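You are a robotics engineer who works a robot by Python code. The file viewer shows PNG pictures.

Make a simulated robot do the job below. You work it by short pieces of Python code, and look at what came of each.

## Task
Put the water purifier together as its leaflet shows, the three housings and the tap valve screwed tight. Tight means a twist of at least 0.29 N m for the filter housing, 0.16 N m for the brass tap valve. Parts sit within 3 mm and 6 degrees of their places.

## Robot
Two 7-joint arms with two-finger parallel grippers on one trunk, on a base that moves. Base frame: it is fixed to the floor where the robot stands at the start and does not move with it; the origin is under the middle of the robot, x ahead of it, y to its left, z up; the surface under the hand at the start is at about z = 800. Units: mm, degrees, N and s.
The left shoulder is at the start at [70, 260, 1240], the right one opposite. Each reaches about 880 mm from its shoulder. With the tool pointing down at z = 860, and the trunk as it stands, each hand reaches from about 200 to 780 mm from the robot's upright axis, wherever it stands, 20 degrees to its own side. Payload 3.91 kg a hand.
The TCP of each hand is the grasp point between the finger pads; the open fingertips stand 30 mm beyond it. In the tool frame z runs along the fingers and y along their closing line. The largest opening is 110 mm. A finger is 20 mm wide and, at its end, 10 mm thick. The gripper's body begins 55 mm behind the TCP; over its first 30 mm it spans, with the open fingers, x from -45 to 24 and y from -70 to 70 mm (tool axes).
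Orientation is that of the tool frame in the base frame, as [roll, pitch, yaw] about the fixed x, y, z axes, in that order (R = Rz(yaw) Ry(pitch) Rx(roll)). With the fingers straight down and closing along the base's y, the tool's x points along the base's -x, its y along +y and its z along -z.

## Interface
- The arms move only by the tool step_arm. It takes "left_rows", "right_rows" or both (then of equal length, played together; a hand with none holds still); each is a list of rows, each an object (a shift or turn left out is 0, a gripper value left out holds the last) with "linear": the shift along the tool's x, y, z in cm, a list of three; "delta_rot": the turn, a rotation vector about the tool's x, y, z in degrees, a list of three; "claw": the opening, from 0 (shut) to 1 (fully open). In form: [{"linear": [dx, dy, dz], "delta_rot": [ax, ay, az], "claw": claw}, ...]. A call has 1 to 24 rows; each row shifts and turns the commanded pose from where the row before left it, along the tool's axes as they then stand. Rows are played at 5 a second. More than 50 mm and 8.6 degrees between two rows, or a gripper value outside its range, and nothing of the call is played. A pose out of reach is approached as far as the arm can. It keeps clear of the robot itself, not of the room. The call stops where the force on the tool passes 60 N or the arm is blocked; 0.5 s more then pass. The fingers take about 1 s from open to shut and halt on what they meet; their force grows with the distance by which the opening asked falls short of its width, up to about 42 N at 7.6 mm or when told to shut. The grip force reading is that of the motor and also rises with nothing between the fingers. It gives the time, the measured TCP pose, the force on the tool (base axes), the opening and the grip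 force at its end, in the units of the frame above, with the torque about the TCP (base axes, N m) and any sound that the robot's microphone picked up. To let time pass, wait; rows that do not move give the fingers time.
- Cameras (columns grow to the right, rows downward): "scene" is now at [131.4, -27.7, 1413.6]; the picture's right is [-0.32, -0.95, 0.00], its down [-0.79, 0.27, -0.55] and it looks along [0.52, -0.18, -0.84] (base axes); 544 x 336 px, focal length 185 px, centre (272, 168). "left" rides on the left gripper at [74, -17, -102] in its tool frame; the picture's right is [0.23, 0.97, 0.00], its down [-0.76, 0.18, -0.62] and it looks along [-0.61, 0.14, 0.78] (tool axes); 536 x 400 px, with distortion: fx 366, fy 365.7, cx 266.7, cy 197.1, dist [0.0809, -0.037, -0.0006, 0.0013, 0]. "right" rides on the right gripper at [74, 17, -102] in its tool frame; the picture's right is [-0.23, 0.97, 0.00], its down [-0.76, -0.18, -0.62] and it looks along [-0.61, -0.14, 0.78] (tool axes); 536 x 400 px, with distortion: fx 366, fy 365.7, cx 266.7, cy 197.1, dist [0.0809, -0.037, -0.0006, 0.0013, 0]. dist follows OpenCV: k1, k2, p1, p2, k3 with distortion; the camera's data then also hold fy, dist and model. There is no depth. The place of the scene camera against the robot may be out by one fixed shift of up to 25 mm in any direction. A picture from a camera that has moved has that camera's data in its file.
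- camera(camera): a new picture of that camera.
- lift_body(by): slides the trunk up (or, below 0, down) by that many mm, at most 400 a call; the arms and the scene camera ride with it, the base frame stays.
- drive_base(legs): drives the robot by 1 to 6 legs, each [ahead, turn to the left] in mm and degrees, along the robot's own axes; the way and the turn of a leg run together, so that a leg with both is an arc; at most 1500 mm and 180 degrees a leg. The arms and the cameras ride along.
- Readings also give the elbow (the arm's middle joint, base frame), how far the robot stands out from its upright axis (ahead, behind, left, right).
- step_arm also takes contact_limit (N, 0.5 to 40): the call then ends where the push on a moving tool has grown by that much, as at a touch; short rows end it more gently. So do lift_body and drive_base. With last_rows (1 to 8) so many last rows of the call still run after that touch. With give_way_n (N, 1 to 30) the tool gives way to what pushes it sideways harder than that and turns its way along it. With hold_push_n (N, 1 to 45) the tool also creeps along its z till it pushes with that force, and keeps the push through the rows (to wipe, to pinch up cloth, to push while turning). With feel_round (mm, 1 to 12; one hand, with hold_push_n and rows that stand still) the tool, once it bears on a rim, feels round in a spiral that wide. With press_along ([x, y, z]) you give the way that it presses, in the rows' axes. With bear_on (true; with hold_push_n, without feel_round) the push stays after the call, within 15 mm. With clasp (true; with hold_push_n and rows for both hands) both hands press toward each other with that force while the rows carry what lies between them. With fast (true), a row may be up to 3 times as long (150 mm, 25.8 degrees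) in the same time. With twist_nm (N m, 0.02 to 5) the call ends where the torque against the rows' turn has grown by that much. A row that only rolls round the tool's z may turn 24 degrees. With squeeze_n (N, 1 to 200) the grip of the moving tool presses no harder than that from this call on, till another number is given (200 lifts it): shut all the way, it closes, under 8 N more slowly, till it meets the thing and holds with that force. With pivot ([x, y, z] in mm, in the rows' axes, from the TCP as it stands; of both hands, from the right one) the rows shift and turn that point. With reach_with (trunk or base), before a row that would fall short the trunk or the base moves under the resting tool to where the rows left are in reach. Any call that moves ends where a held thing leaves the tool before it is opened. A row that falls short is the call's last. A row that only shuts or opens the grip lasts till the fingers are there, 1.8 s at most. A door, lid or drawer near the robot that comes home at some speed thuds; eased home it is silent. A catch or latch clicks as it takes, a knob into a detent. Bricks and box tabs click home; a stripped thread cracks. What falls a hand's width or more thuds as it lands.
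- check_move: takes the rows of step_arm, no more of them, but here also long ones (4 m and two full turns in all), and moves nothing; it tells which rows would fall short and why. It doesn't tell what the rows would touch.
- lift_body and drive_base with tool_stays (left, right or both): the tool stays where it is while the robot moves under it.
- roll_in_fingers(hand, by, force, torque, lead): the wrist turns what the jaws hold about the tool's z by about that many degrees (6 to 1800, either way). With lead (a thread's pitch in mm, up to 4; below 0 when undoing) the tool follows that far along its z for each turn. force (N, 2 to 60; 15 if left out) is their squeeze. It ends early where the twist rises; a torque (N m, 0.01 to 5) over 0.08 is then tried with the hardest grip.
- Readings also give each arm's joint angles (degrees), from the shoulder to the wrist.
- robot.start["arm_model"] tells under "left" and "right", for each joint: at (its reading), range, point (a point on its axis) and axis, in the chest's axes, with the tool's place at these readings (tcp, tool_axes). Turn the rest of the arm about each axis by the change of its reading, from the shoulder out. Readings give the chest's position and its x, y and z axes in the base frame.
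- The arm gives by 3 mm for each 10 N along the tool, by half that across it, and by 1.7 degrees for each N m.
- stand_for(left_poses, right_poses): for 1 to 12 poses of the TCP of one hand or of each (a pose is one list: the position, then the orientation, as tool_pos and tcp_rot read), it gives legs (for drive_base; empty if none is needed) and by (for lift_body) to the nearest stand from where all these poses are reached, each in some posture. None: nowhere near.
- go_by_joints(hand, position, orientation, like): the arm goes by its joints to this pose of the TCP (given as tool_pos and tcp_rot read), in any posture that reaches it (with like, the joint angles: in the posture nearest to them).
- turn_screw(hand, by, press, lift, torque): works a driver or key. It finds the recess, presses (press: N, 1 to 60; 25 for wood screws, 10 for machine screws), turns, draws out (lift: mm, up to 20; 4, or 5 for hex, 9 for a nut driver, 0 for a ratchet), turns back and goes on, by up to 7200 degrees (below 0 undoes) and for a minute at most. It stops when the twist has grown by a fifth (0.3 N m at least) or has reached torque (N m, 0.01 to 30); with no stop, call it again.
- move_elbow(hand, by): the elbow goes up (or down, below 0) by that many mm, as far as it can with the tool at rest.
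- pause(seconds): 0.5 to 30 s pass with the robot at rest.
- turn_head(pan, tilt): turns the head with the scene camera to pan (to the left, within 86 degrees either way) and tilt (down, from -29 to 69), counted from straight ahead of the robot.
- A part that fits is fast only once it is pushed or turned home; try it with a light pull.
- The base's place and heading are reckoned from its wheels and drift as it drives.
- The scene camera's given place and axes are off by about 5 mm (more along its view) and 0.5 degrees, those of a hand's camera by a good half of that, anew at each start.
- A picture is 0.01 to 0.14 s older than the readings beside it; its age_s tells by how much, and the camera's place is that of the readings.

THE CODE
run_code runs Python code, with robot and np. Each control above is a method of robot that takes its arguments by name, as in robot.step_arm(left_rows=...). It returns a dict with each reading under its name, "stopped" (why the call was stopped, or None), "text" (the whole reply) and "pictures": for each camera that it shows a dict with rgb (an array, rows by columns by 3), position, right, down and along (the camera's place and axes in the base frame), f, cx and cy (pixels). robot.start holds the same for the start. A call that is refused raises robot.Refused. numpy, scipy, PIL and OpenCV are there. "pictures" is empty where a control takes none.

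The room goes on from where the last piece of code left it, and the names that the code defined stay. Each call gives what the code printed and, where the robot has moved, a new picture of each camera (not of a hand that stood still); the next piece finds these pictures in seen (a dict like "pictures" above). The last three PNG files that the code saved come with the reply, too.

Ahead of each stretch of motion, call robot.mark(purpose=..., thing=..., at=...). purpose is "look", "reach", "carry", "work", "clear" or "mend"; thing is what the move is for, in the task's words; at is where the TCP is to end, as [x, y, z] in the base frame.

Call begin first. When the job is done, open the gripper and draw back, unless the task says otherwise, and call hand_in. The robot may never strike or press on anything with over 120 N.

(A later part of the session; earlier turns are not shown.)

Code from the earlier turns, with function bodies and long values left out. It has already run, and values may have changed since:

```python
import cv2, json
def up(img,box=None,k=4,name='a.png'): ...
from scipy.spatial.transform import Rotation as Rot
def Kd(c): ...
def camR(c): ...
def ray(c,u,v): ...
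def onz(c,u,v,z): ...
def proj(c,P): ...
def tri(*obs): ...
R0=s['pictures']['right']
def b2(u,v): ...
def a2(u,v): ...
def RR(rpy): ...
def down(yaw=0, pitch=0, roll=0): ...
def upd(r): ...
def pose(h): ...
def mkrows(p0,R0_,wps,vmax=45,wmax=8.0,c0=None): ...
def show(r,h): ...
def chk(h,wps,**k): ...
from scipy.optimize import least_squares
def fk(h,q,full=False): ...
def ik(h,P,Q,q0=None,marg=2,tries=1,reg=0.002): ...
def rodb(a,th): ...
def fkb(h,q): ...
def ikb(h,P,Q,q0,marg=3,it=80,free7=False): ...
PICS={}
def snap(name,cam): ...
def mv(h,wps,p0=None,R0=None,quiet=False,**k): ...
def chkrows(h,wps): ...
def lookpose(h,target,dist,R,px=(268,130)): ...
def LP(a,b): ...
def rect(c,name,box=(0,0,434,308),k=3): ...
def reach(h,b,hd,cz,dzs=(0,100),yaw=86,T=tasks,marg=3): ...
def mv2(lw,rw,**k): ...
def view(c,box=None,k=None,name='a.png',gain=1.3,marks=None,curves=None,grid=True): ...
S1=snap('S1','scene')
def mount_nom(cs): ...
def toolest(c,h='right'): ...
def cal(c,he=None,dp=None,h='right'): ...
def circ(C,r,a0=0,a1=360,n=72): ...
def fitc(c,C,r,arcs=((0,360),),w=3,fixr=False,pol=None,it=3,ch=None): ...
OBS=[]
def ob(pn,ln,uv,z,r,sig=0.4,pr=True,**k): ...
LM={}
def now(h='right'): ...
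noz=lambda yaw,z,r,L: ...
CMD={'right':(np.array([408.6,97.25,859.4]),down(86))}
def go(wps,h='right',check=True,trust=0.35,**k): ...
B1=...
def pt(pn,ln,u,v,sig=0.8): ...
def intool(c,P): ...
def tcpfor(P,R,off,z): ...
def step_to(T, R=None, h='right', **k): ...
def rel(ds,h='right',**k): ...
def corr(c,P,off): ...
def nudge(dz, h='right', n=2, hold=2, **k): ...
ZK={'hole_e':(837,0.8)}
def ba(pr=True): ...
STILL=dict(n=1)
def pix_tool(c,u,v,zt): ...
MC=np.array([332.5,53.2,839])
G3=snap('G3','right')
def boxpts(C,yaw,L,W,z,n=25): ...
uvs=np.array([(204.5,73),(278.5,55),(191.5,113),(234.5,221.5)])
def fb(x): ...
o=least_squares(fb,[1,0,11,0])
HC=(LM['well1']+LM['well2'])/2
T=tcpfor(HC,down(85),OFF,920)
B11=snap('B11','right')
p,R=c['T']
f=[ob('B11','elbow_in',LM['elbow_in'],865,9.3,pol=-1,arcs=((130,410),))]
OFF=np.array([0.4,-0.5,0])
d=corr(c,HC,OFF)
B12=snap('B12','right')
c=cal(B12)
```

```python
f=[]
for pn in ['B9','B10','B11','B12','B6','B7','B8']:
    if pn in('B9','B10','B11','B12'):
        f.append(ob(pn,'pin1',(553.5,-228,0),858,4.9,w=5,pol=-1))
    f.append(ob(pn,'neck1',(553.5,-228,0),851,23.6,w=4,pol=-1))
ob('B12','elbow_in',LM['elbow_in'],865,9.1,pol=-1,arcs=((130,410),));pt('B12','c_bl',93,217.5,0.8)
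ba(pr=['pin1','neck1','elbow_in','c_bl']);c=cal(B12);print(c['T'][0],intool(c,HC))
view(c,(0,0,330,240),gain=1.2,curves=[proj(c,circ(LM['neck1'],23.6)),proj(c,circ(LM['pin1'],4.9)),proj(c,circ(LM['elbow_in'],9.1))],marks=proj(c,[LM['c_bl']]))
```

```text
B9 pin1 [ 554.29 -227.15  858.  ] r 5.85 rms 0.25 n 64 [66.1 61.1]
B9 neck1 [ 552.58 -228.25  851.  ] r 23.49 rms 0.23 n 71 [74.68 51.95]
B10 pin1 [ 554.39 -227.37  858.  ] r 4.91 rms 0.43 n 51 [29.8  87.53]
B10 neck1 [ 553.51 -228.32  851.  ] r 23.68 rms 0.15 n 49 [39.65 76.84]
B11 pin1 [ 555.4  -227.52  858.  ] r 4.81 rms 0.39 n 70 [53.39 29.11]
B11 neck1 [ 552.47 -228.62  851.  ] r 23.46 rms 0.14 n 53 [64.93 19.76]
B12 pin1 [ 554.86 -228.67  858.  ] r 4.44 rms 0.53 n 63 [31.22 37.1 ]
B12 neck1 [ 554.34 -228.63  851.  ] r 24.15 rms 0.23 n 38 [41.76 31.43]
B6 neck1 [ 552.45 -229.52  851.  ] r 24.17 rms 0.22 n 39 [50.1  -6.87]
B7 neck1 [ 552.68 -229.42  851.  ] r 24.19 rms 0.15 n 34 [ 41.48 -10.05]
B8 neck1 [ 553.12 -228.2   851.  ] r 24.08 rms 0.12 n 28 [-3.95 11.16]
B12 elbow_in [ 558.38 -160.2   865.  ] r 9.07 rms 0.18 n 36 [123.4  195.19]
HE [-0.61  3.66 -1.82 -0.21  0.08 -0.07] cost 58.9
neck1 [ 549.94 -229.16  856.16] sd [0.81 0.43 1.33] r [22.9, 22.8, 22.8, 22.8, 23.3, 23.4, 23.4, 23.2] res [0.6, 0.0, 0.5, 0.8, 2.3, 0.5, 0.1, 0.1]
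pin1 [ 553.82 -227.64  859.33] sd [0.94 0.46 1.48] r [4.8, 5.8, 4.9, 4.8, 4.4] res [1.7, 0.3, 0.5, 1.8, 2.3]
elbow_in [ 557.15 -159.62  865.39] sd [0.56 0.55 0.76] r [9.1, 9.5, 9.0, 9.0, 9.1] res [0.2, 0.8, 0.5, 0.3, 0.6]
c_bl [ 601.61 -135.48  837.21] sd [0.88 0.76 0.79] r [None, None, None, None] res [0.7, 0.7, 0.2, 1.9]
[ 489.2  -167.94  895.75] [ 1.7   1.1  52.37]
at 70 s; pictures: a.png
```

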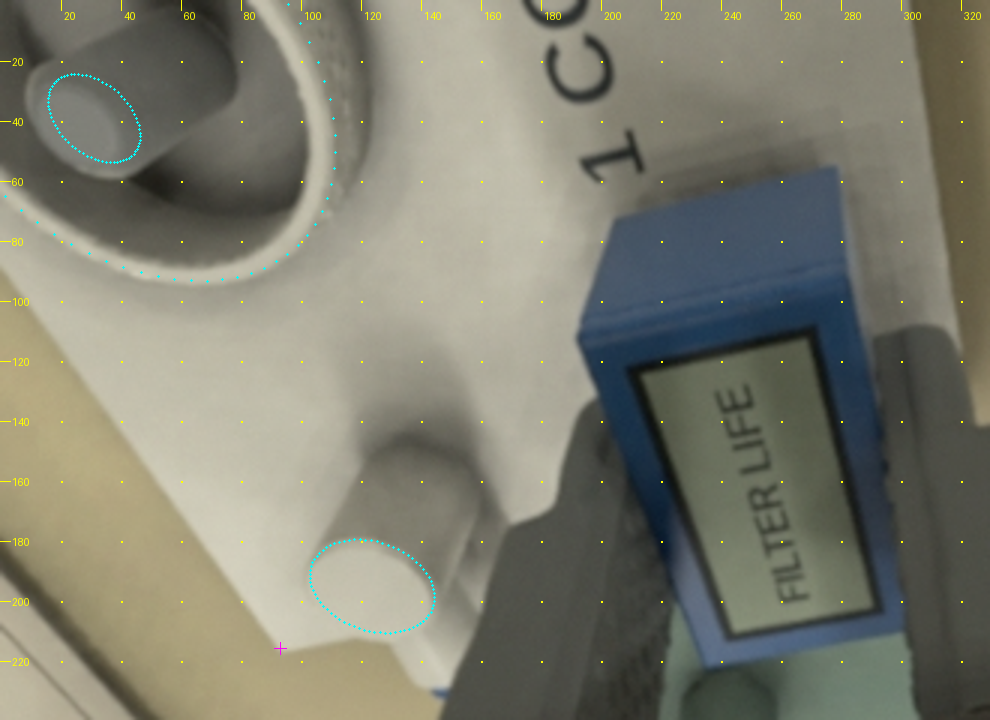

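```python
OBS[:]=[o for o in OBS if not(o[1] in('neck1','pin1') and o[0]!='B1')];LM.pop('neck1');LM.pop('pin1')
def ortho(c,x0,x1,y0,y1,z,k=4):
    X,Y=np.meshgrid(np.arange(x1,x0,-1/k),np.arange(y1,y0,-1/k),indexing='ij')
    uv=proj(c,np.c_[X.ravel(),Y.ravel(),np.full(X.size,z)]).reshape(X.shape+(2,)).astype(np.float32)
    return cv2.remap(c['rgb'],uv[...,0],uv[...,1],cv2.INTER_CUBIC)
def hp(im,s1=1.5,s2=10):
    g=np.log(im.astype(np.float32).mean(2)+5);return cv2.GaussianBlur(g,(0,0),s1)-cv2.GaussianBlur(g,(0,0),s2)
TPL={}
def mktpl(name,pn,x,y,z=837,hw=9):
    TPL[name]=(hp(ortho(cal(PICS[pn]),x-hw-6,x+hw+6,y-hw-6,y+hw+6,z))[24:-24,24:-24],np.array([x,y,z],float),hw)
    pt(pn,name,*proj(cal(PICS[pn]),[x,y,z])[0],0.3);ZK[name]=(z,0.8)
def track(name,pn,thr=0.7,sr=6,pr=True):
    t,P,hw=TPL[name];P=LM.get(name,P);c=cal(PICS[pn]);x,y,z=P
    uv=proj(c,P)[0]
    if not(8<uv[0]<528 and 8<uv[1]<270): return None
    im=hp(ortho(c,x-hw-sr-4,x+hw+sr+4,y-hw-sr-4,y+hw+sr+4,z))[16:-16,16:-16]
    m=cv2.matchTemplate(im,t,cv2.TM_CCOEFF_NORMED);i,j=np.unravel_index(m.argmax(),m.shape)
    if m.max()<thr or not(0<i<m.shape[0]-1 and 0<j<m.shape[1]-1):
        return None
    di=(m[i-1,j]-m[i+1,j])/2/(m[i-1,j]-2*m[i,j]+m[i+1,j]);dj=(m[i,j-1]-m[i,j+1])/2/(m[i,j-1]-2*m[i,j]+m[i,j+1])
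    Q=np.array([x+sr-(i+di)/4,y+sr-(j+dj)/4,z]);pt(pn,name,*proj(c,Q)[0],0.3)
    if pr: print(pn,name,'shift',Q-P,'ncc %.2f'%m.max())
    return Q
P=onz(cal(B11),207,38,837);print(P)
mktpl('t_1','B11',P[0],P[1],hw=7)
P=onz(cal(B1),226,65,837);mktpl('t_C','B1',P[0],P[1],hw=8)
P=onz(cal(B1),214,20,837);mktpl('t_T','B1',P[0],P[1],hw=8)
for pn in ['B1','B6','B7','B8','B9','B10','B11','B12']:
    for t in TPL: track(t,pn)
ba(pr=['t_1','t_C','t_T','elbow_in','c_bl','well1','well2']);c=cal(B12);HC=(LM['well1']+LM['well2'])/2;print(c['T'][0],intool(c,HC))
```

```text
[ 501.52 -201.37  837.  ]
B1 t_1 shift [0.56 0.05 0.  ] ncc 0.96
B1 t_C shift [-0.  0.  0.] ncc 1.00
B1 t_T shift [-0. -0.  0.] ncc 1.00
B8 t_1 shift [1.28 0.06 0.  ] ncc 0.98
B9 t_1 shift [0.53 0.02 0.  ] ncc 0.98
B9 t_C shift [-0.01 -0.    0.  ] ncc 0.97
B10 t_1 shift [0.61 0.2  0.  ] ncc 0.98
B10 t_C shift [0.06 0.09 0.  ] ncc 0.98
B11 t_1 shift [-0.  0.  0.] ncc 1.00
B12 t_1 shift [1.18 1.01 0.  ] ncc 0.97
HE [-0.6   3.7  -1.79 -0.19  0.07 -0.07] cost 27.3
well1 [ 488.78 -160.19  843.53] sd [0.36 0.45 0.57] r [7.5, 7.5, 7.5, 7.4, 7.6] res [0.1, 0.1, 0.1, 0.1, 0.1]
well2 [ 487.14 -179.04  843.53] sd [0.35 0.41 0.53] r [7.5, 7.5, 7.5, 7.4, 7.5, 7.5, 7.5] res [0.0, 0.1, 0.1, 0.1, 0.1, 0.0, 0.2]
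elbow_in [ 557.21 -159.63  865.38] sd [0.56 0.55 0.76] r [9.1, 9.6, 9.0, 9.0, 9.1] res [0.3, 0.5, 0.2, 0.3, 1.3]
c_bl [ 601.78 -135.44  837.21] sd [0.88 0.75 0.79] r [None, None, None, None] res [0.5, 1.0, 0.3, 1.2]
t_1 [ 502.21 -200.99  836.82] sd [0.41 0.43 0.75] r [None, None, None, None, None, None] res [0.1, 0.1, 0.2, 0.0, 0.2, 0.3]
t_C [ 501.29 -217.59  836.87] sd [0.42 0.43 0.76] r [None, None, None] res [0.1, 0.1, 0.0]
t_T [ 498.7  -243.25  837.  ] sd [0.47 0.47 0.8 ] r [None] res [0.0]
[ 488.62 -168.59  896.  ] [ 1.05  0.44 52.47]
at 70 s; pictures: none, as the robot has not moved
```

```python
d=corr(c,HC,OFF)*0.9;print(d)
r=rel([dict(d=d+[0,0,-1],n=1),dict(d=[0,0,-14],v=2)],contact_limit=6)
B13=snap('B13','right')
for t in TPL: track(t,'B13')
c=cal(B13);print(c['T'][0])
view(c,(160,20,330,180),gain=1.5,curves=[proj(c,boxpts(HC,85,44,24,843.3)),proj(c,boxpts(HC,85,51,30.6,837))])
```

```text
[-0.89 -0.51  0.  ]
t 71.6 stop: stopped in row 7 (right hand): the force on the tool changed by as much as was asked; the commanded pose now lies on the row's line, as far along as the tool got | right pos [487.9, -168.9, 886.7] rot [179.9, 0.0, -95.0] F [-1.1, 0.6, -0.4] M [-0.03, 0.01, -0.01] open 30.0 gf 42.1 J [87.7, 47.8, -122.2, 118.4, -60.0, -16.7, 91.8]
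    ["stopped in row 7 (right hand): the force on the tool changed by as much as was asked; the commanded pose now lies on the row's line, as far along as the tool got"]
B13 t_1 shift [ 0.23 -0.76  0.  ] ncc 0.94
[ 488.1  -169.13  886.75]
at 72 s; pictures: scene, right, a.png
```

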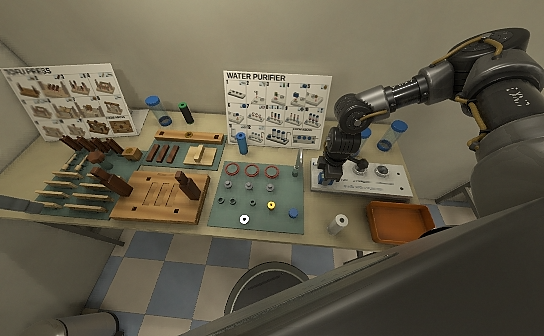

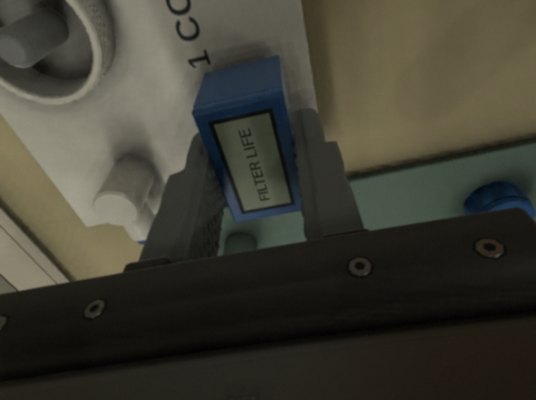

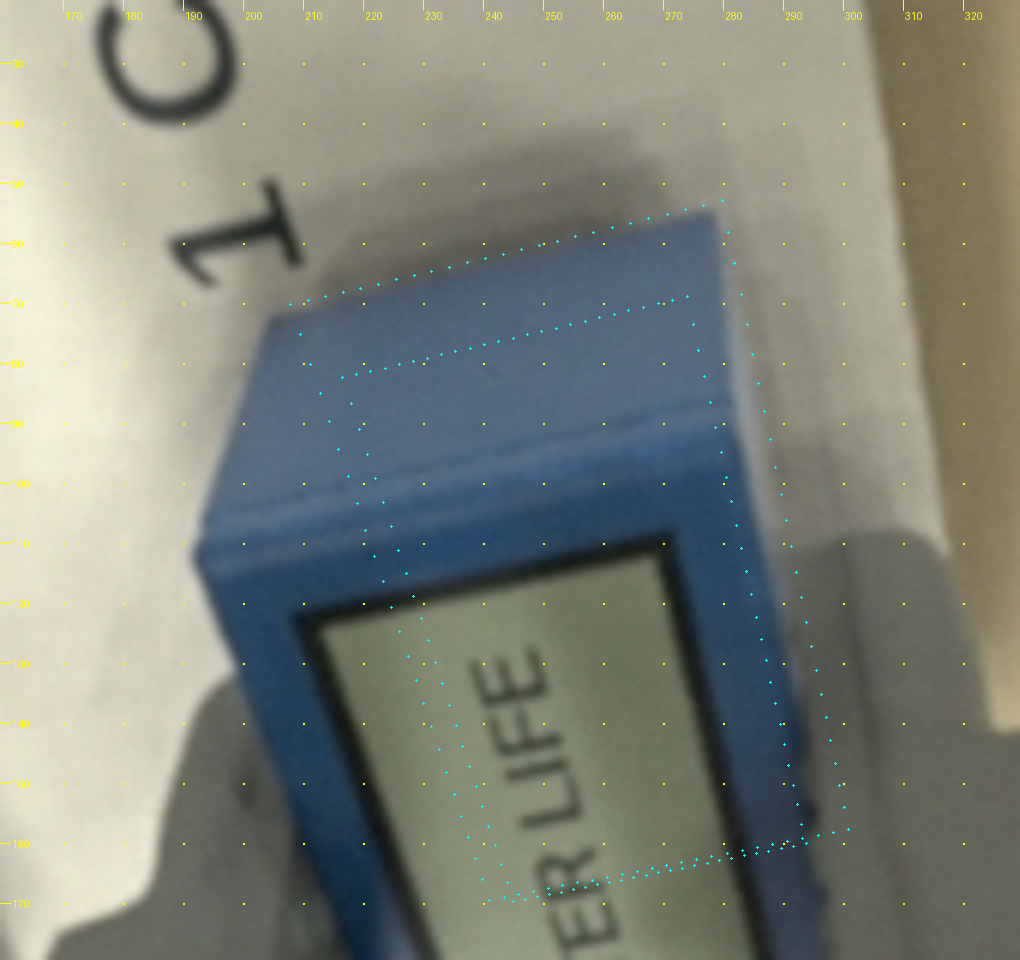

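```python
r=nudge(-8,n=5,hold=2,contact_limit=20);print(now()[0])
```

```text
t 73.6 stop: None | right pos [487.9, -167.7, 881.1] rot [179.9, 0.1, -94.9] F [-1.7, 1.9, 2.2] M [0.08, 0.02, -0.01] open 30.0 gf 42.0 J [86.7, 47.6, -122.2, 117.4, -59.3, -17.1, 91.0]
    ['heard: snap']
[ 488.16 -167.    880.64]
at 74 s; pictures: scene, right
```

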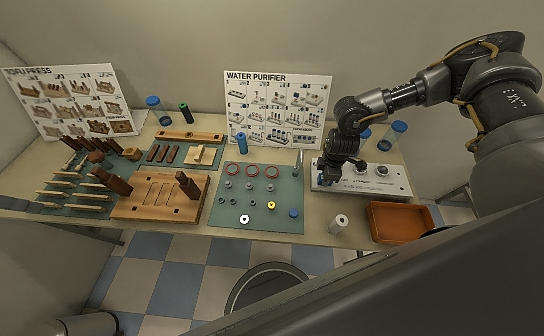

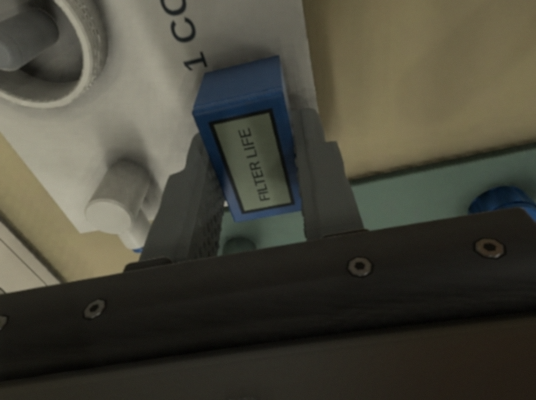

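```python
r=nudge(-3.5);print(now()[0])
r=nudge(6.0);print(now()[0])
```

```text
t 74.4 stop: None | right pos [487.9, -167.7, 881.1] rot [179.9, 0.1, -94.9] F [-2.4, -0.3, 12.9] M [0.0, 0.16, 0.0] open 30.0 gf 41.9 J [86.5, 47.4, -122.1, 117.0, -59.3, -17.0, 90.8]
[ 488.12 -166.97  880.68]
t 75.3 stop: None | right pos [487.9, -167.7, 881.1] rot [179.9, 0.1, -94.9] F [-0.9, 4.1, -2.8] M [0.03, 0.05, -0.05] open 30.0 gf 42.3 J [86.6, 47.6, -122.0, 117.5, -59.4, -17.2, 91.0]
[ 488.16 -167.03  880.65]
at 75 s; pictures: scene
```

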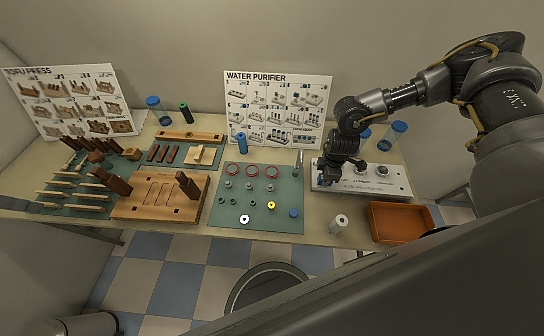

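```python
c=cal(R0)
fr=[fitc(c,onz(c,u,v,z),r_,w=3,pol=pl) for (u,v),z,r_,pl in [((449.5,19.5),837,5.2,1),((92.5,74.5),837,5.2,1),((367.5,36),851,23.8,-1),((262.5,54),851,23.8,-1),((163.5,69),851,23.8,-1)]]
for g in fr: print(g['C'],g['r'],g['rms'])
print([onz(c,*uv,837) for uv in [(474.5,66),(83,121.5)]])
for n,uv,z in [('hole_e',(318.3,166.5),837),('hole_s',(397.5,173.3),837),('hole_v',(400.7,188.3),837),('wells',(323.4,181),843),('c_fr',(412.3,196.3),837),('c_br',(402,165.8),837),('c_fl',(310.8,187.3),837)]: print(n,onz(S1,*uv,z))
V=LM['valve']
view(cal(R0),(60,0,500,130),name='b.png',curves=[g['pts'] for g in fr])
c=cal(G3);view(c,(30,70,150,190),curves=[proj(c,circ([V[0],V[1],z],r_)) for z,r_ in[(830.4,13),(818,13),(843.7,2.8),(804,8.5)]])
```

```text
[ 556.92 -164.01  837.  ] 5.192451644740208 0.008081641580073393
[ 531.07 -472.62  837.  ] 5.224917370777917 0.10307410389754107
[ 552.35 -231.76  851.  ] 23.541265561017585 0.13000181944010872
[ 545.13 -318.25  851.  ] 23.66893729209339 0.13399676450620476
[ 537.83 -404.82  851.  ] 23.72411909914187 0.12064621543907254
[array([ 601.87, -139.23,  837.  ]), array([ 570.95, -505.02,  837.  ])]
hole_e [ 560.83 -160.71  837.  ]
hole_s [ 536.21 -476.93  837.  ]
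hole_v [ 468.42 -466.05  837.  ]
wells [ 489.31 -171.43  843.  ]
c_fr [ 435.89 -497.68  837.  ]
c_br [ 573.48 -508.09  837.  ]
c_fl [ 463.61 -121.24  837.  ]
at 75 s; pictures: b.png, a.png
```

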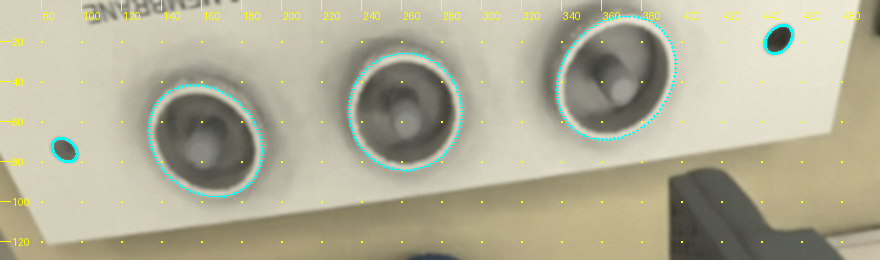

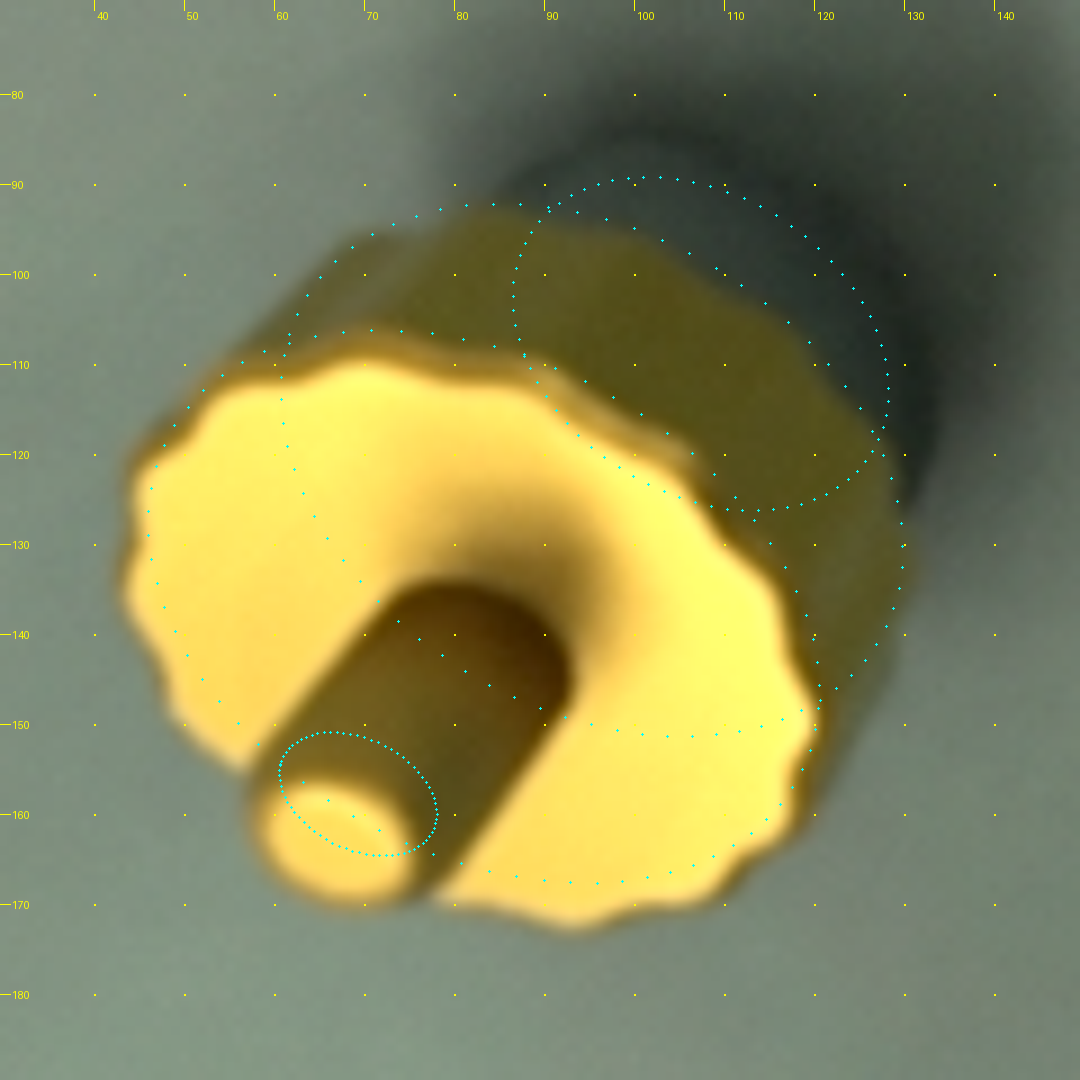

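```python
f=[ob('G3','valve',(82.5,141),831,12.9,w=3,pol=-1,ch=[1,.5,-.5]),ob('G3','valve_top',(66.7,163),844,2.4,w=2,pol=-1,ch=[1,.5,0])]
ba(pr=['valve','valve_top']);V=LM['valve']
robot.mark(purpose='clear',thing='meter',at=[488,-167,920])
p,R=CMD['right']
r=go([dict(c=48,n=2),dict(p=p+[0,0,35],n=1)])
robot.mark(purpose='reach',thing='brass tap valve',at=[V[0],V[1],851])
r=go([dict(p=[455,-160,958]),dict(p=[398,-105,970]),dict(p=[392,-40,950]),dict(p=[V[0],V[1]-6,915]),dict(p=[V[0],V[1],903],n=1),dict(p=[V[0],V[1],883],R=down(85),n=2),STILL])
M7=snap('M7','right')
f=[ob('M7','valve',LM['valve'],831,12.9,w=4,pol=-1,ch=[1,.5,-.5]),ob('M7','valve_top',LM['valve_top'],844.5,2.4,w=3,pol=-1,ch=[1,.5,0]),ob('M7','washer',LM['washer'],812,15.8,w=4,pol=-1),ob('M7','cap3',LM['cap3'],836,7,w=4,pol=-1)]
ba(pr=['valve','valve_top','cap3']);c=cal(M7);print(intool(c,LM['valve']),intool(c,LM['valve_top']))
view(c,(40,0,400,240),curves=[x['pts'] for x in f])
```

```text
G3 valve [395.21  31.34 831.  ] r 13.04 rms 0.46 n 81 [ 82.44 142.87]
G3 valve_top [395.82  31.75 844.  ] r 2.55 rms 0.13 n 90 [ 67.09 163.06]
HE [-0.51  3.68 -1.63 -0.23  0.02 -0.  ] cost 30.9
valve [393.86  29.92 831.73] sd [0.53 0.68 1.21] r [12.9, 12.9, 12.9] res [0.2, 0.0, 0.1]
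valve_top [393.75  29.83 845.38] sd [0.55 0.7  1.17] r [2.4, None, 2.5] res [0.2, 0.7, 0.2]
t 77.1 stop: None | right pos [486.6, -169.9, 916.2] rot [-179.9, 0.2, -94.8] F [-0.2, 0.0, -0.5] M [0.01, 0.0, -0.01] open 48.3 gf 0.1 J [91.0, 49.2, -120.5, 121.8, -63.5, -14.6, 94.2]
   err [-1.61 -1.13 -0.57] [ 0.17 -0.13  0.12]
t 79.9 stop: None | right pos [396.2, 30.7, 882.8] rot [-179.8, -0.1, -94.9] F [-0.4, 1.0, -0.5] M [-0.01, 0.01, -0.01] open 48.3 gf 0.1 J [84.2, 11.8, -117.9, 115.0, -65.7, -17.2, 126.3]
   err [ 2.12  1.08 -0.63] [-0.1  -0.17  0.11]
M7 valve [393.79  30.65 831.  ] r 12.92 rms 0.37 n 76 [263.27 115.31]
M7 valve_top [393.65  30.46 844.5 ] r 2.56 rms 0.15 n 90 [263.18 129.  ]
M7 washer [346.34 125.69 812.  ] r 16.69 rms 0.40 n 67 [384.09 213.05]
M7 cap3 [469.59  36.35 836.  ] r 6.87 rms 0.25 n 88 [120.97 173.45]
HE [-0.5   3.51 -1.59 -0.29  0.01 -0.03] cost 33.2
cap3 [468.73  35.43 836.84] sd [0.58 0.52 0.85] r [6.8, 7.5, 6.8] res [0.3, 0.0, 0.2]
valve [393.57  29.72 832.13] sd [0.46 0.63 1.17] r [12.9, 12.9, 12.8, 12.8] res [0.4, 0.1, 0.2, 0.1]
valve_top [393.43  29.56 845.74] sd [0.46 0.64 1.11] r [2.4, None, 2.5, 2.5] res [0.1, 0.5, 0.3, 0.3]
[ 1.07  2.42 50.1 ] [ 1.27  2.51 36.49]
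at 80 s; pictures: scene, right, a.png
```

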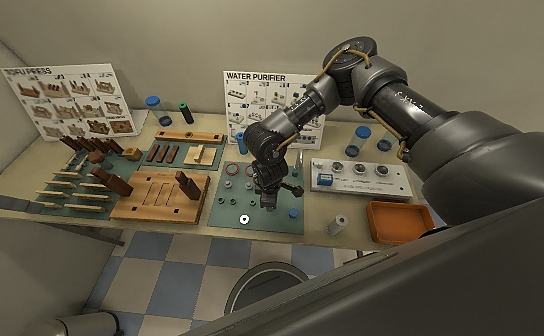

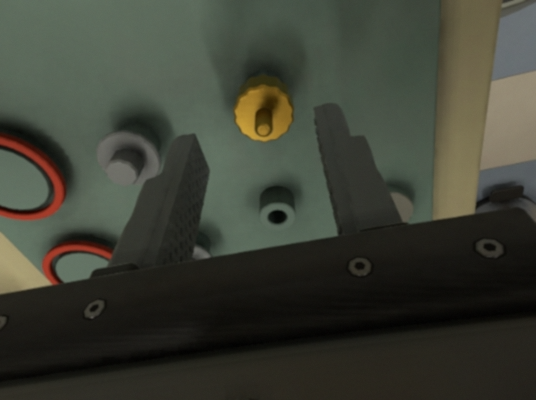

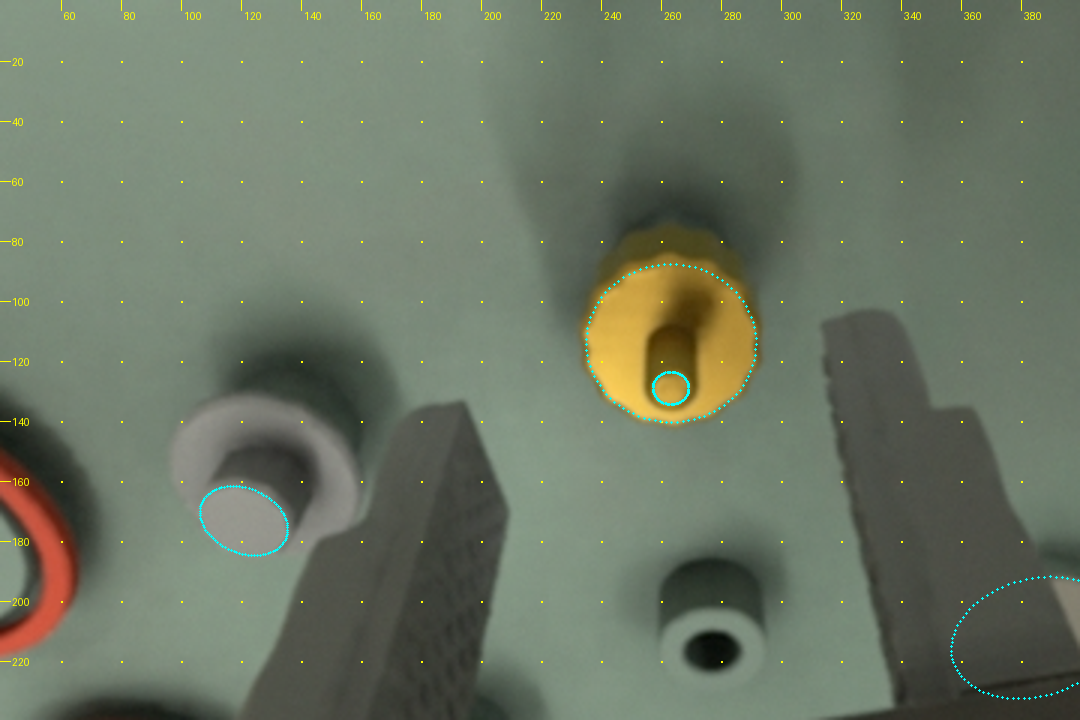

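```python
OBS[:]=[o for o in OBS if o[:2]!=('M7','washer')]
d=corr(c,LM['valve'],[0,-0.3,0]);print(d)
dz=851.5-c['T'][0][2]
r=rel([dict(d=d+[0,0,dz],v=15,c=40),STILL,dict(c=0,n=1)])
G4=snap('G4','right');c=cal(G4);p,R=c['T']
g=fitc(c,p+R.apply([0,0,5.8]),2.45,w=5,pol=-1,ch=[1,.5,0]);print(intool(c,g['C']),g['r'],intool(c,LM['valve_top']))
g2=fitc(c,p+R.apply([0,0,19.4]),12.9,w=4,pol=-1,ch=[1,.5,-.5],arcs=((40,130),(220,310)),fixr=True);print(intool(c,g2['C']))
view(c,(200,80,320,210),curves=[g['pts'],g2['pts'],proj(c,circ(p+R.apply([0,0,33.4]),12.9,200,330))],gain=1.5)
```

```text
[-2.8  -0.84  0.  ]
t 81.4 stop: None | right pos [392.2, 30.0, 851.1] rot [-179.8, -0.1, -94.9] F [0.4, -1.2, 0.0] M [0.01, 0.01, -0.01] open 26.6 gf 41.7 J [80.4, 11.6, -119.2, 111.6, -64.1, -20.0, 123.2]
   err [ 0.92  0.57 -0.29] [-0.1  -0.13  0.1 ]
[ 0.22 -0.14  5.8 ] 2.5571441975580136 [ 0.4  -0.73  6.02]
[ 1.06  0.13 19.4 ]
at 81 s; pictures: scene, right, a.png
```

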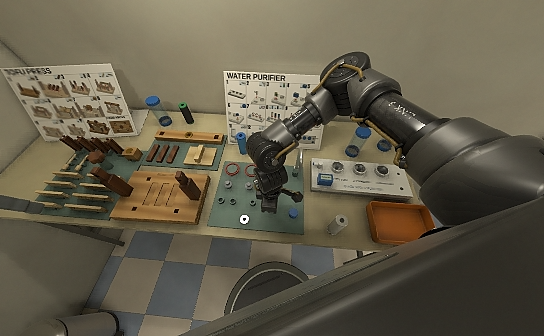

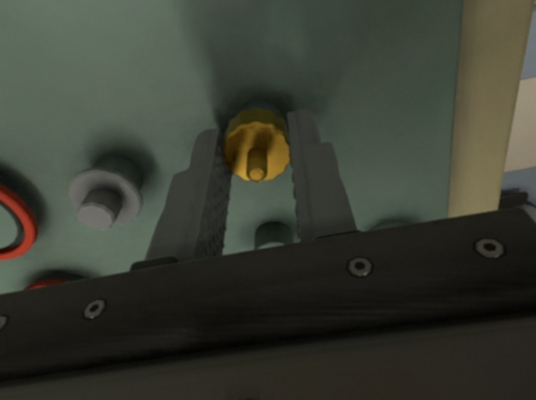

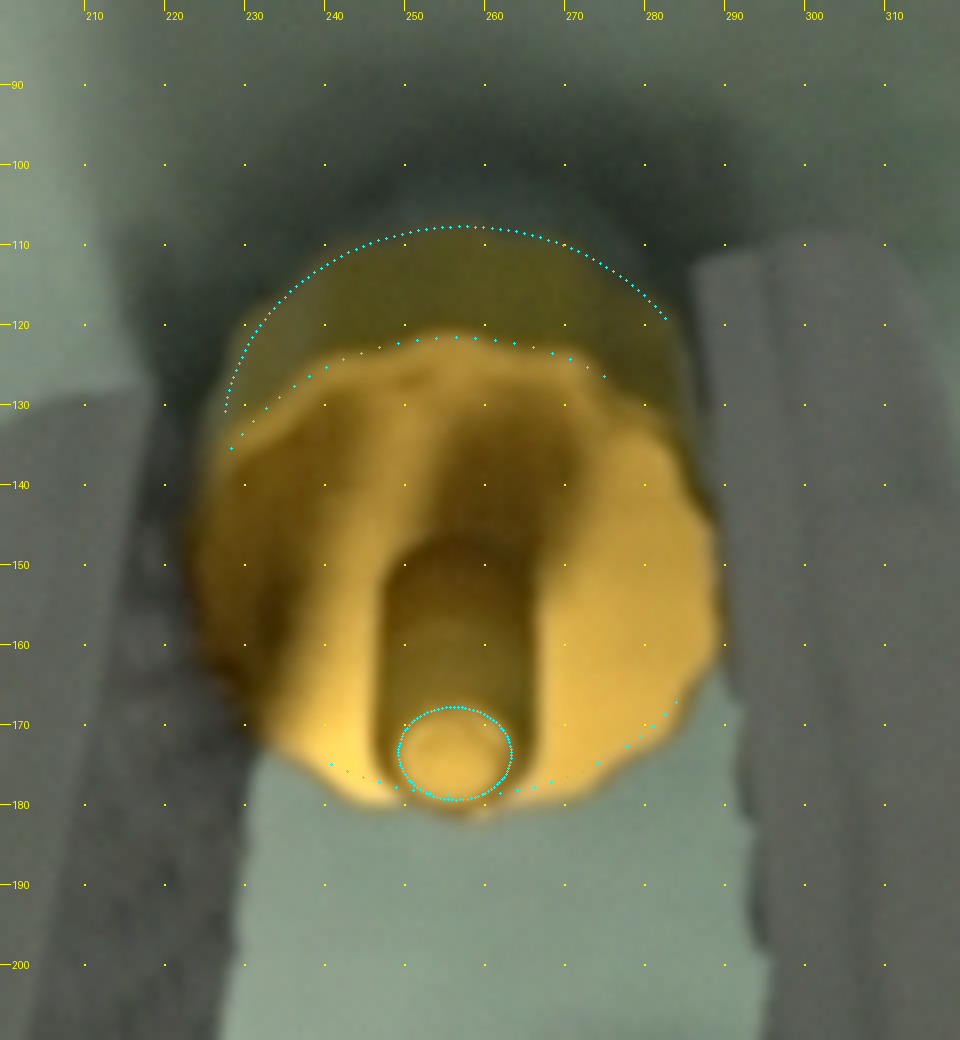

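```python
robot.mark(purpose='carry',thing='brass tap valve',at=[464.5,-459,883])
OFF=np.array([0.4,-0.2,0]);p,R=CMD['right'];T=tcpfor([464.5,-459,837],down(85),OFF,900)
r=go([dict(p=p+[0,0,24],v=12),dict(p=[393,-20,935]),dict(p=[398,-70,965]),dict(p=[412,-125,965]),dict(p=[450,-260,945]),dict(p=T+[-3,18,34]),dict(p=T+[0,0,22],n=1),dict(p=T,R=down(85),n=3),STILL])
if r:
    V1=snap('V1','right');c=cal(V1);view(c,(0,0,450,270),k=3)
```

```text
t 86.2 stop: None | right pos [464.2, -460.0, 900.2] rot [-179.8, -0.1, -94.9] F [-0.7, -0.2, -1.4] M [0.02, -0.02, -0.03] open 26.6 gf 41.6 J [91.3, 92.9, -121.5, 108.7, -61.2, -9.6, 38.7]
   err [-0.05 -1.37  0.26] [-0.12 -0.16  0.15]
at 86 s; pictures: scene, right, a.png
```

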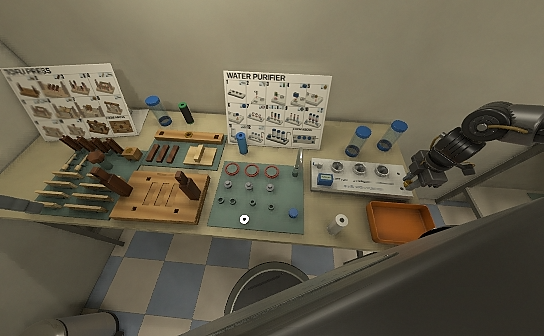

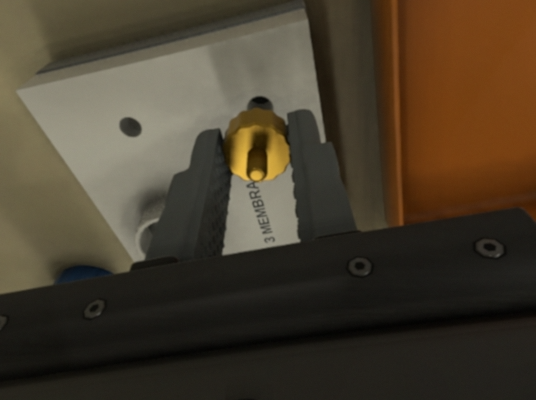

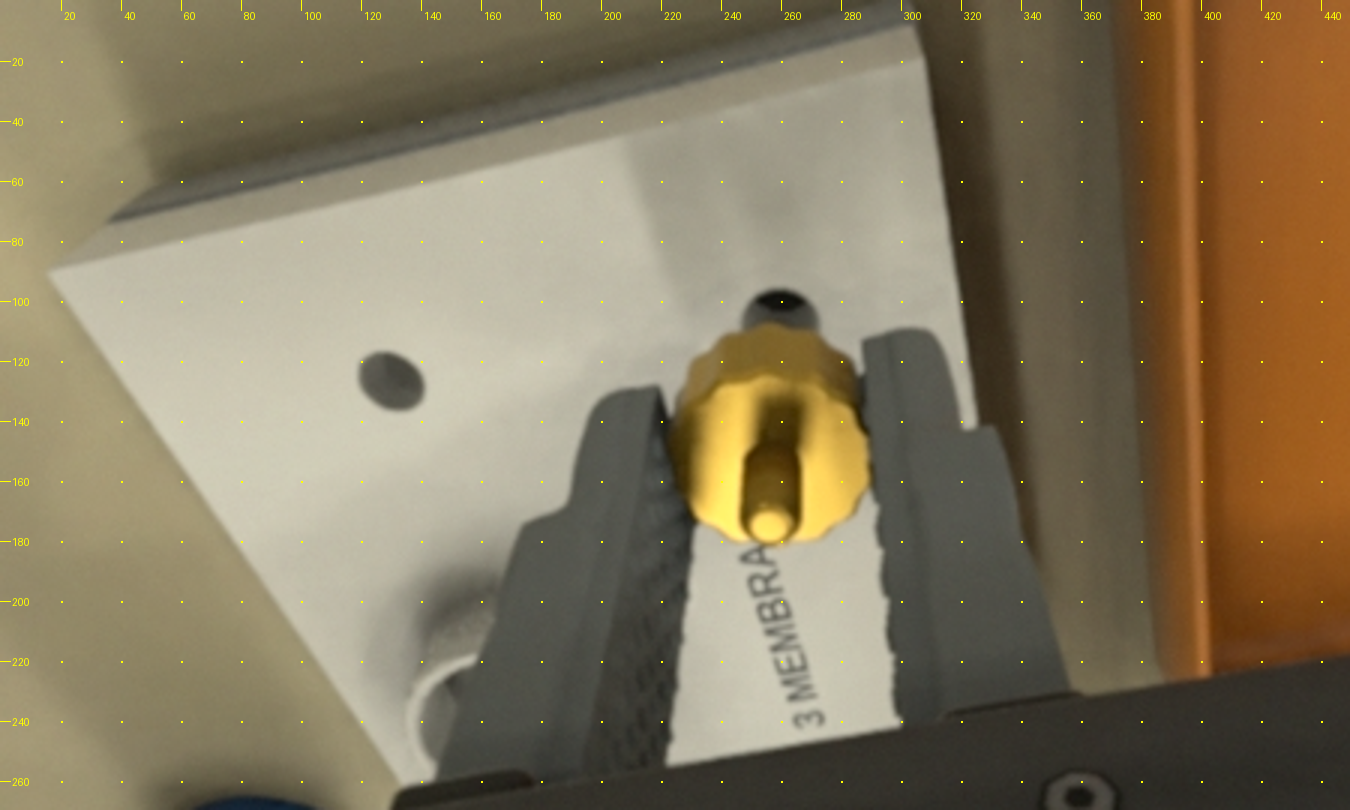

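```python
f=[ob('V1','hole_v',(259.5,108),837,6.2,w=3,pol=1,arcs=((185,355),)),ob('V1','hole_s',(130,126.5),837,5.2,w=3,pol=1)]
pt('V1','c_fr',307.7,19);pt('V1','c_br',15.5,90)
a,b=onz(c,307.7,19,837),onz(c,15.5,90,837);print(a,b,np.linalg.norm(a-b),np.linalg.norm(LM['c_fl']-LM['c_bl']))
print(intool(c,f[0]['C']))
view(c,(220,80,300,150),curves=[f[0]['pts']])
```

```text
V1 hole_v [ 464.57 -458.79  837.  ] r 6.31 rms 0.03 n 42 [259.59 108.57]
V1 hole_s [ 529.38 -469.25  837.  ] r 5.32 rms 0.11 n 90 [130.05 126.89]
[ 432.98 -489.79  837.  ] [ 568.92 -501.26  837.  ] 136.42245199229183 136.94012785366098
[-1.3   0.   63.26]
at 86 s; pictures: a.png
```

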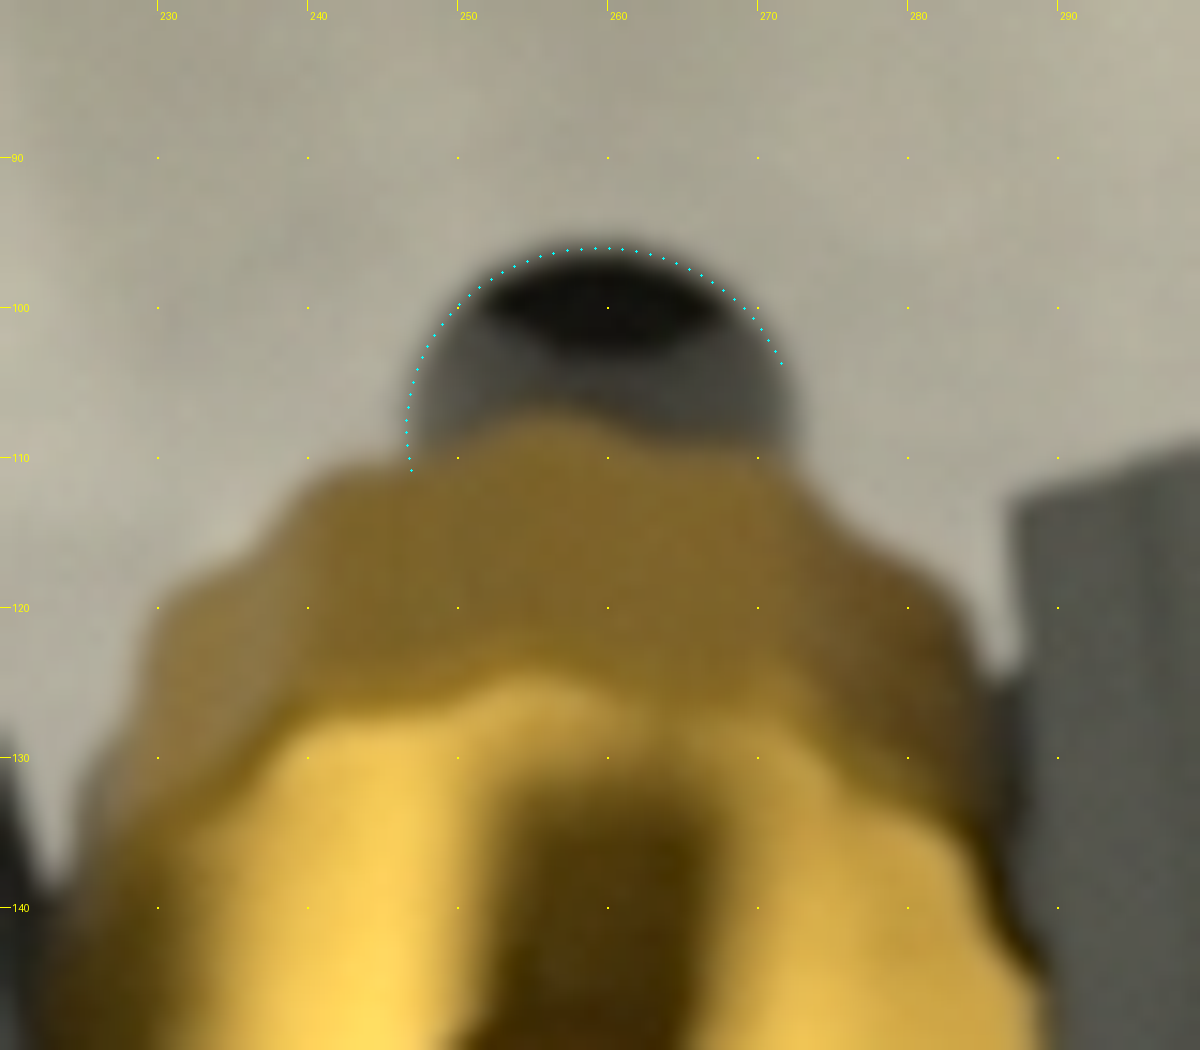

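```python
for n in('hole_v','hole_s','c_fr','c_br'): ZK[n]=(837,.8)
ba(pr=['hole_v','hole_s']);c=cal(V1)
d=corr(c,LM['hole_v'],OFF+[0.1,0,0]);print(d)
robot.mark(purpose='work',thing='brass tap valve',at=[464.5,-458.5,871])
r=rel([dict(d=d+[0,0,-9],n=2),dict(d=[0,0,-22],v=2.5)],contact_limit=5)
V2=snap('V2','right');f=[ob('V2','hole_s',LM['hole_s'],837,5.25,w=4,pol=1)]
c=cal(V2);print(c['T'][0],f[0]['C']-LM['hole_s'],intool(c,LM['hole_v']+f[0]['C']-LM['hole_s']))
view(c,(60,20,340,200),curves=[f[0]['pts']],gain=1.5)
```

```text
HE [-0.53  3.54 -1.62 -0.28  0.02 -0.02] cost 32.3
hole_v [ 464.57 -458.8   837.  ] sd [0.71 0.83 0.8 ] r [6.3] res [0.0]
hole_s [ 529.39 -469.26  837.  ] sd [0.94 0.82 0.8 ] r [5.3] res [0.0]
[-0.05  1.8   0.  ]
t 88.4 stop: stopped in row 9 (right hand): the force on the tool changed by as much as was asked; the commanded pose now lies on the row's line, as far along as the tool got | right pos [462.8, -456.5, 883.9] rot [-179.8, -0.1, -94.9] F [0.1, -0.2, 0.8] M [-0.04, -0.04, 0.02] open 26.6 gf 42.3 J [88.5, 91.0, -123.6, 107.7, -56.1, -10.3, 38.9]
    ["stopped in row 9 (right hand): the force on the tool changed by as much as was asked; the commanded pose now lies on the row's line, as far along as the tool got"]
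V2 hole_s [ 530.86 -469.19  837.  ] r 5.38 rms 0.01 n 90 [110.04 140.47]
[ 462.93 -456.84  883.07] [1.47 0.08 0.  ] [ 1.54 -3.14 46.08]
at 88 s; pictures: scene, right, a.png
```

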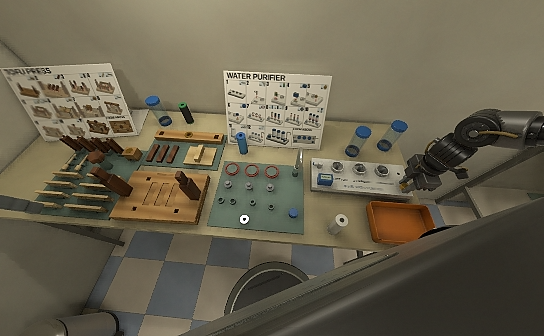

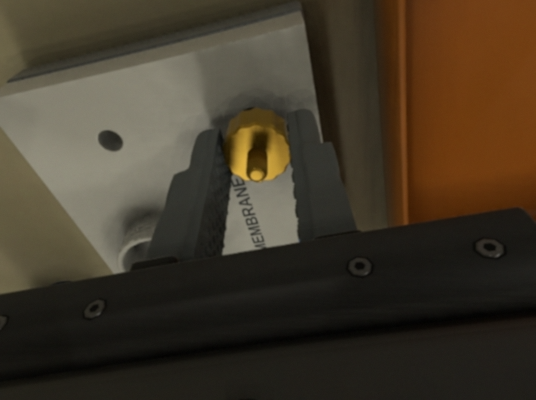

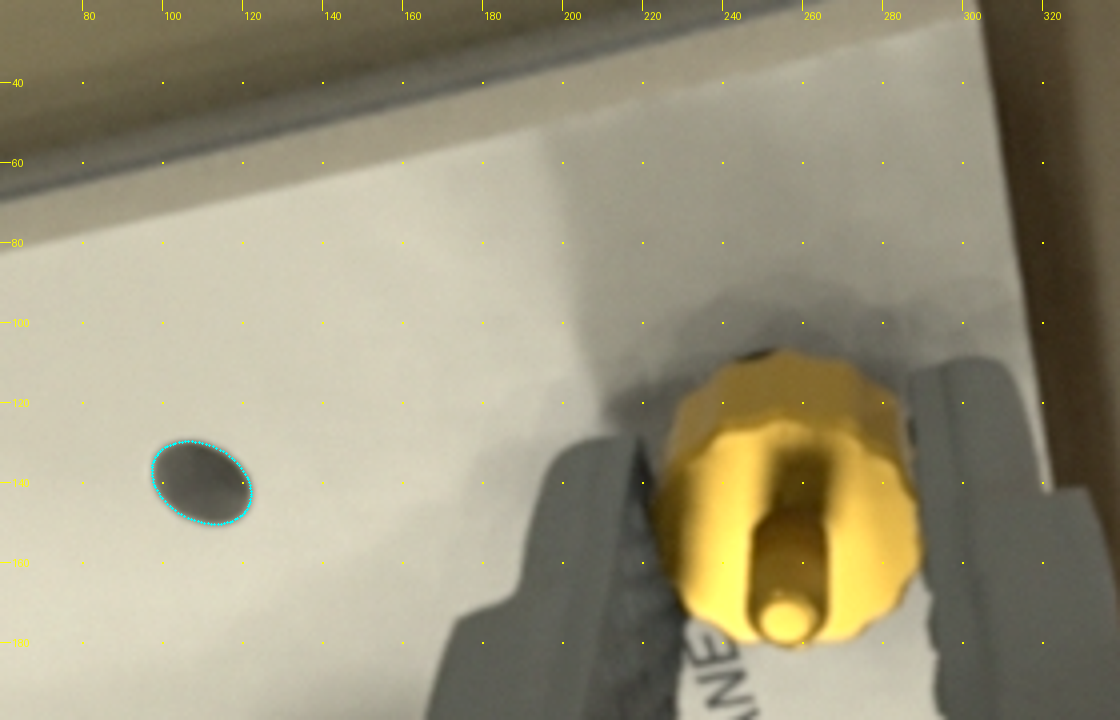

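```python
pt('V2','c_fr',304.3,23.3,0.6)
P=onz(cal(V1),255,200,837);mktpl('t_MEM','V1',P[0],P[1],hw=8);track('t_MEM','V2')
PICS['V2']['sp']=1.0
ba(pr=['hole_v','hole_s','c_fr','t_MEM']);c=cal(V2);print(c['T'][0],intool(c,LM['hole_v']))
view(c,(220,80,300,150),curves=[proj(c,circ(LM['hole_v'],6.3))],gain=1.6)
```

```text
V2 t_MEM shift [1.09 0.69 0.  ] ncc 0.95
HE [-0.55  3.54 -1.59 -0.28  0.02 -0.02] cost 33.1
hole_v [ 464.79 -458.78  837.  ] sd [0.65 0.76 0.8 ] r [6.3] res [0.0]
hole_s [ 529.73 -469.28  837.03] sd [0.88 0.74 0.79] r [5.3, 5.3] res [0.1, 0.1]
c_fr [ 433.13 -489.86  837.  ] sd [0.64 0.68 0.8 ] r [None, None] res [0.1, 0.1]
t_MEM [ 485.76 -405.42  837.04] sd [0.69 1.01 0.79] r [None, None] res [0.1, 0.1]
[ 462.44 -456.57  882.16] [ 1.92 -2.42 45.17]
at 88 s; pictures: a.png
```

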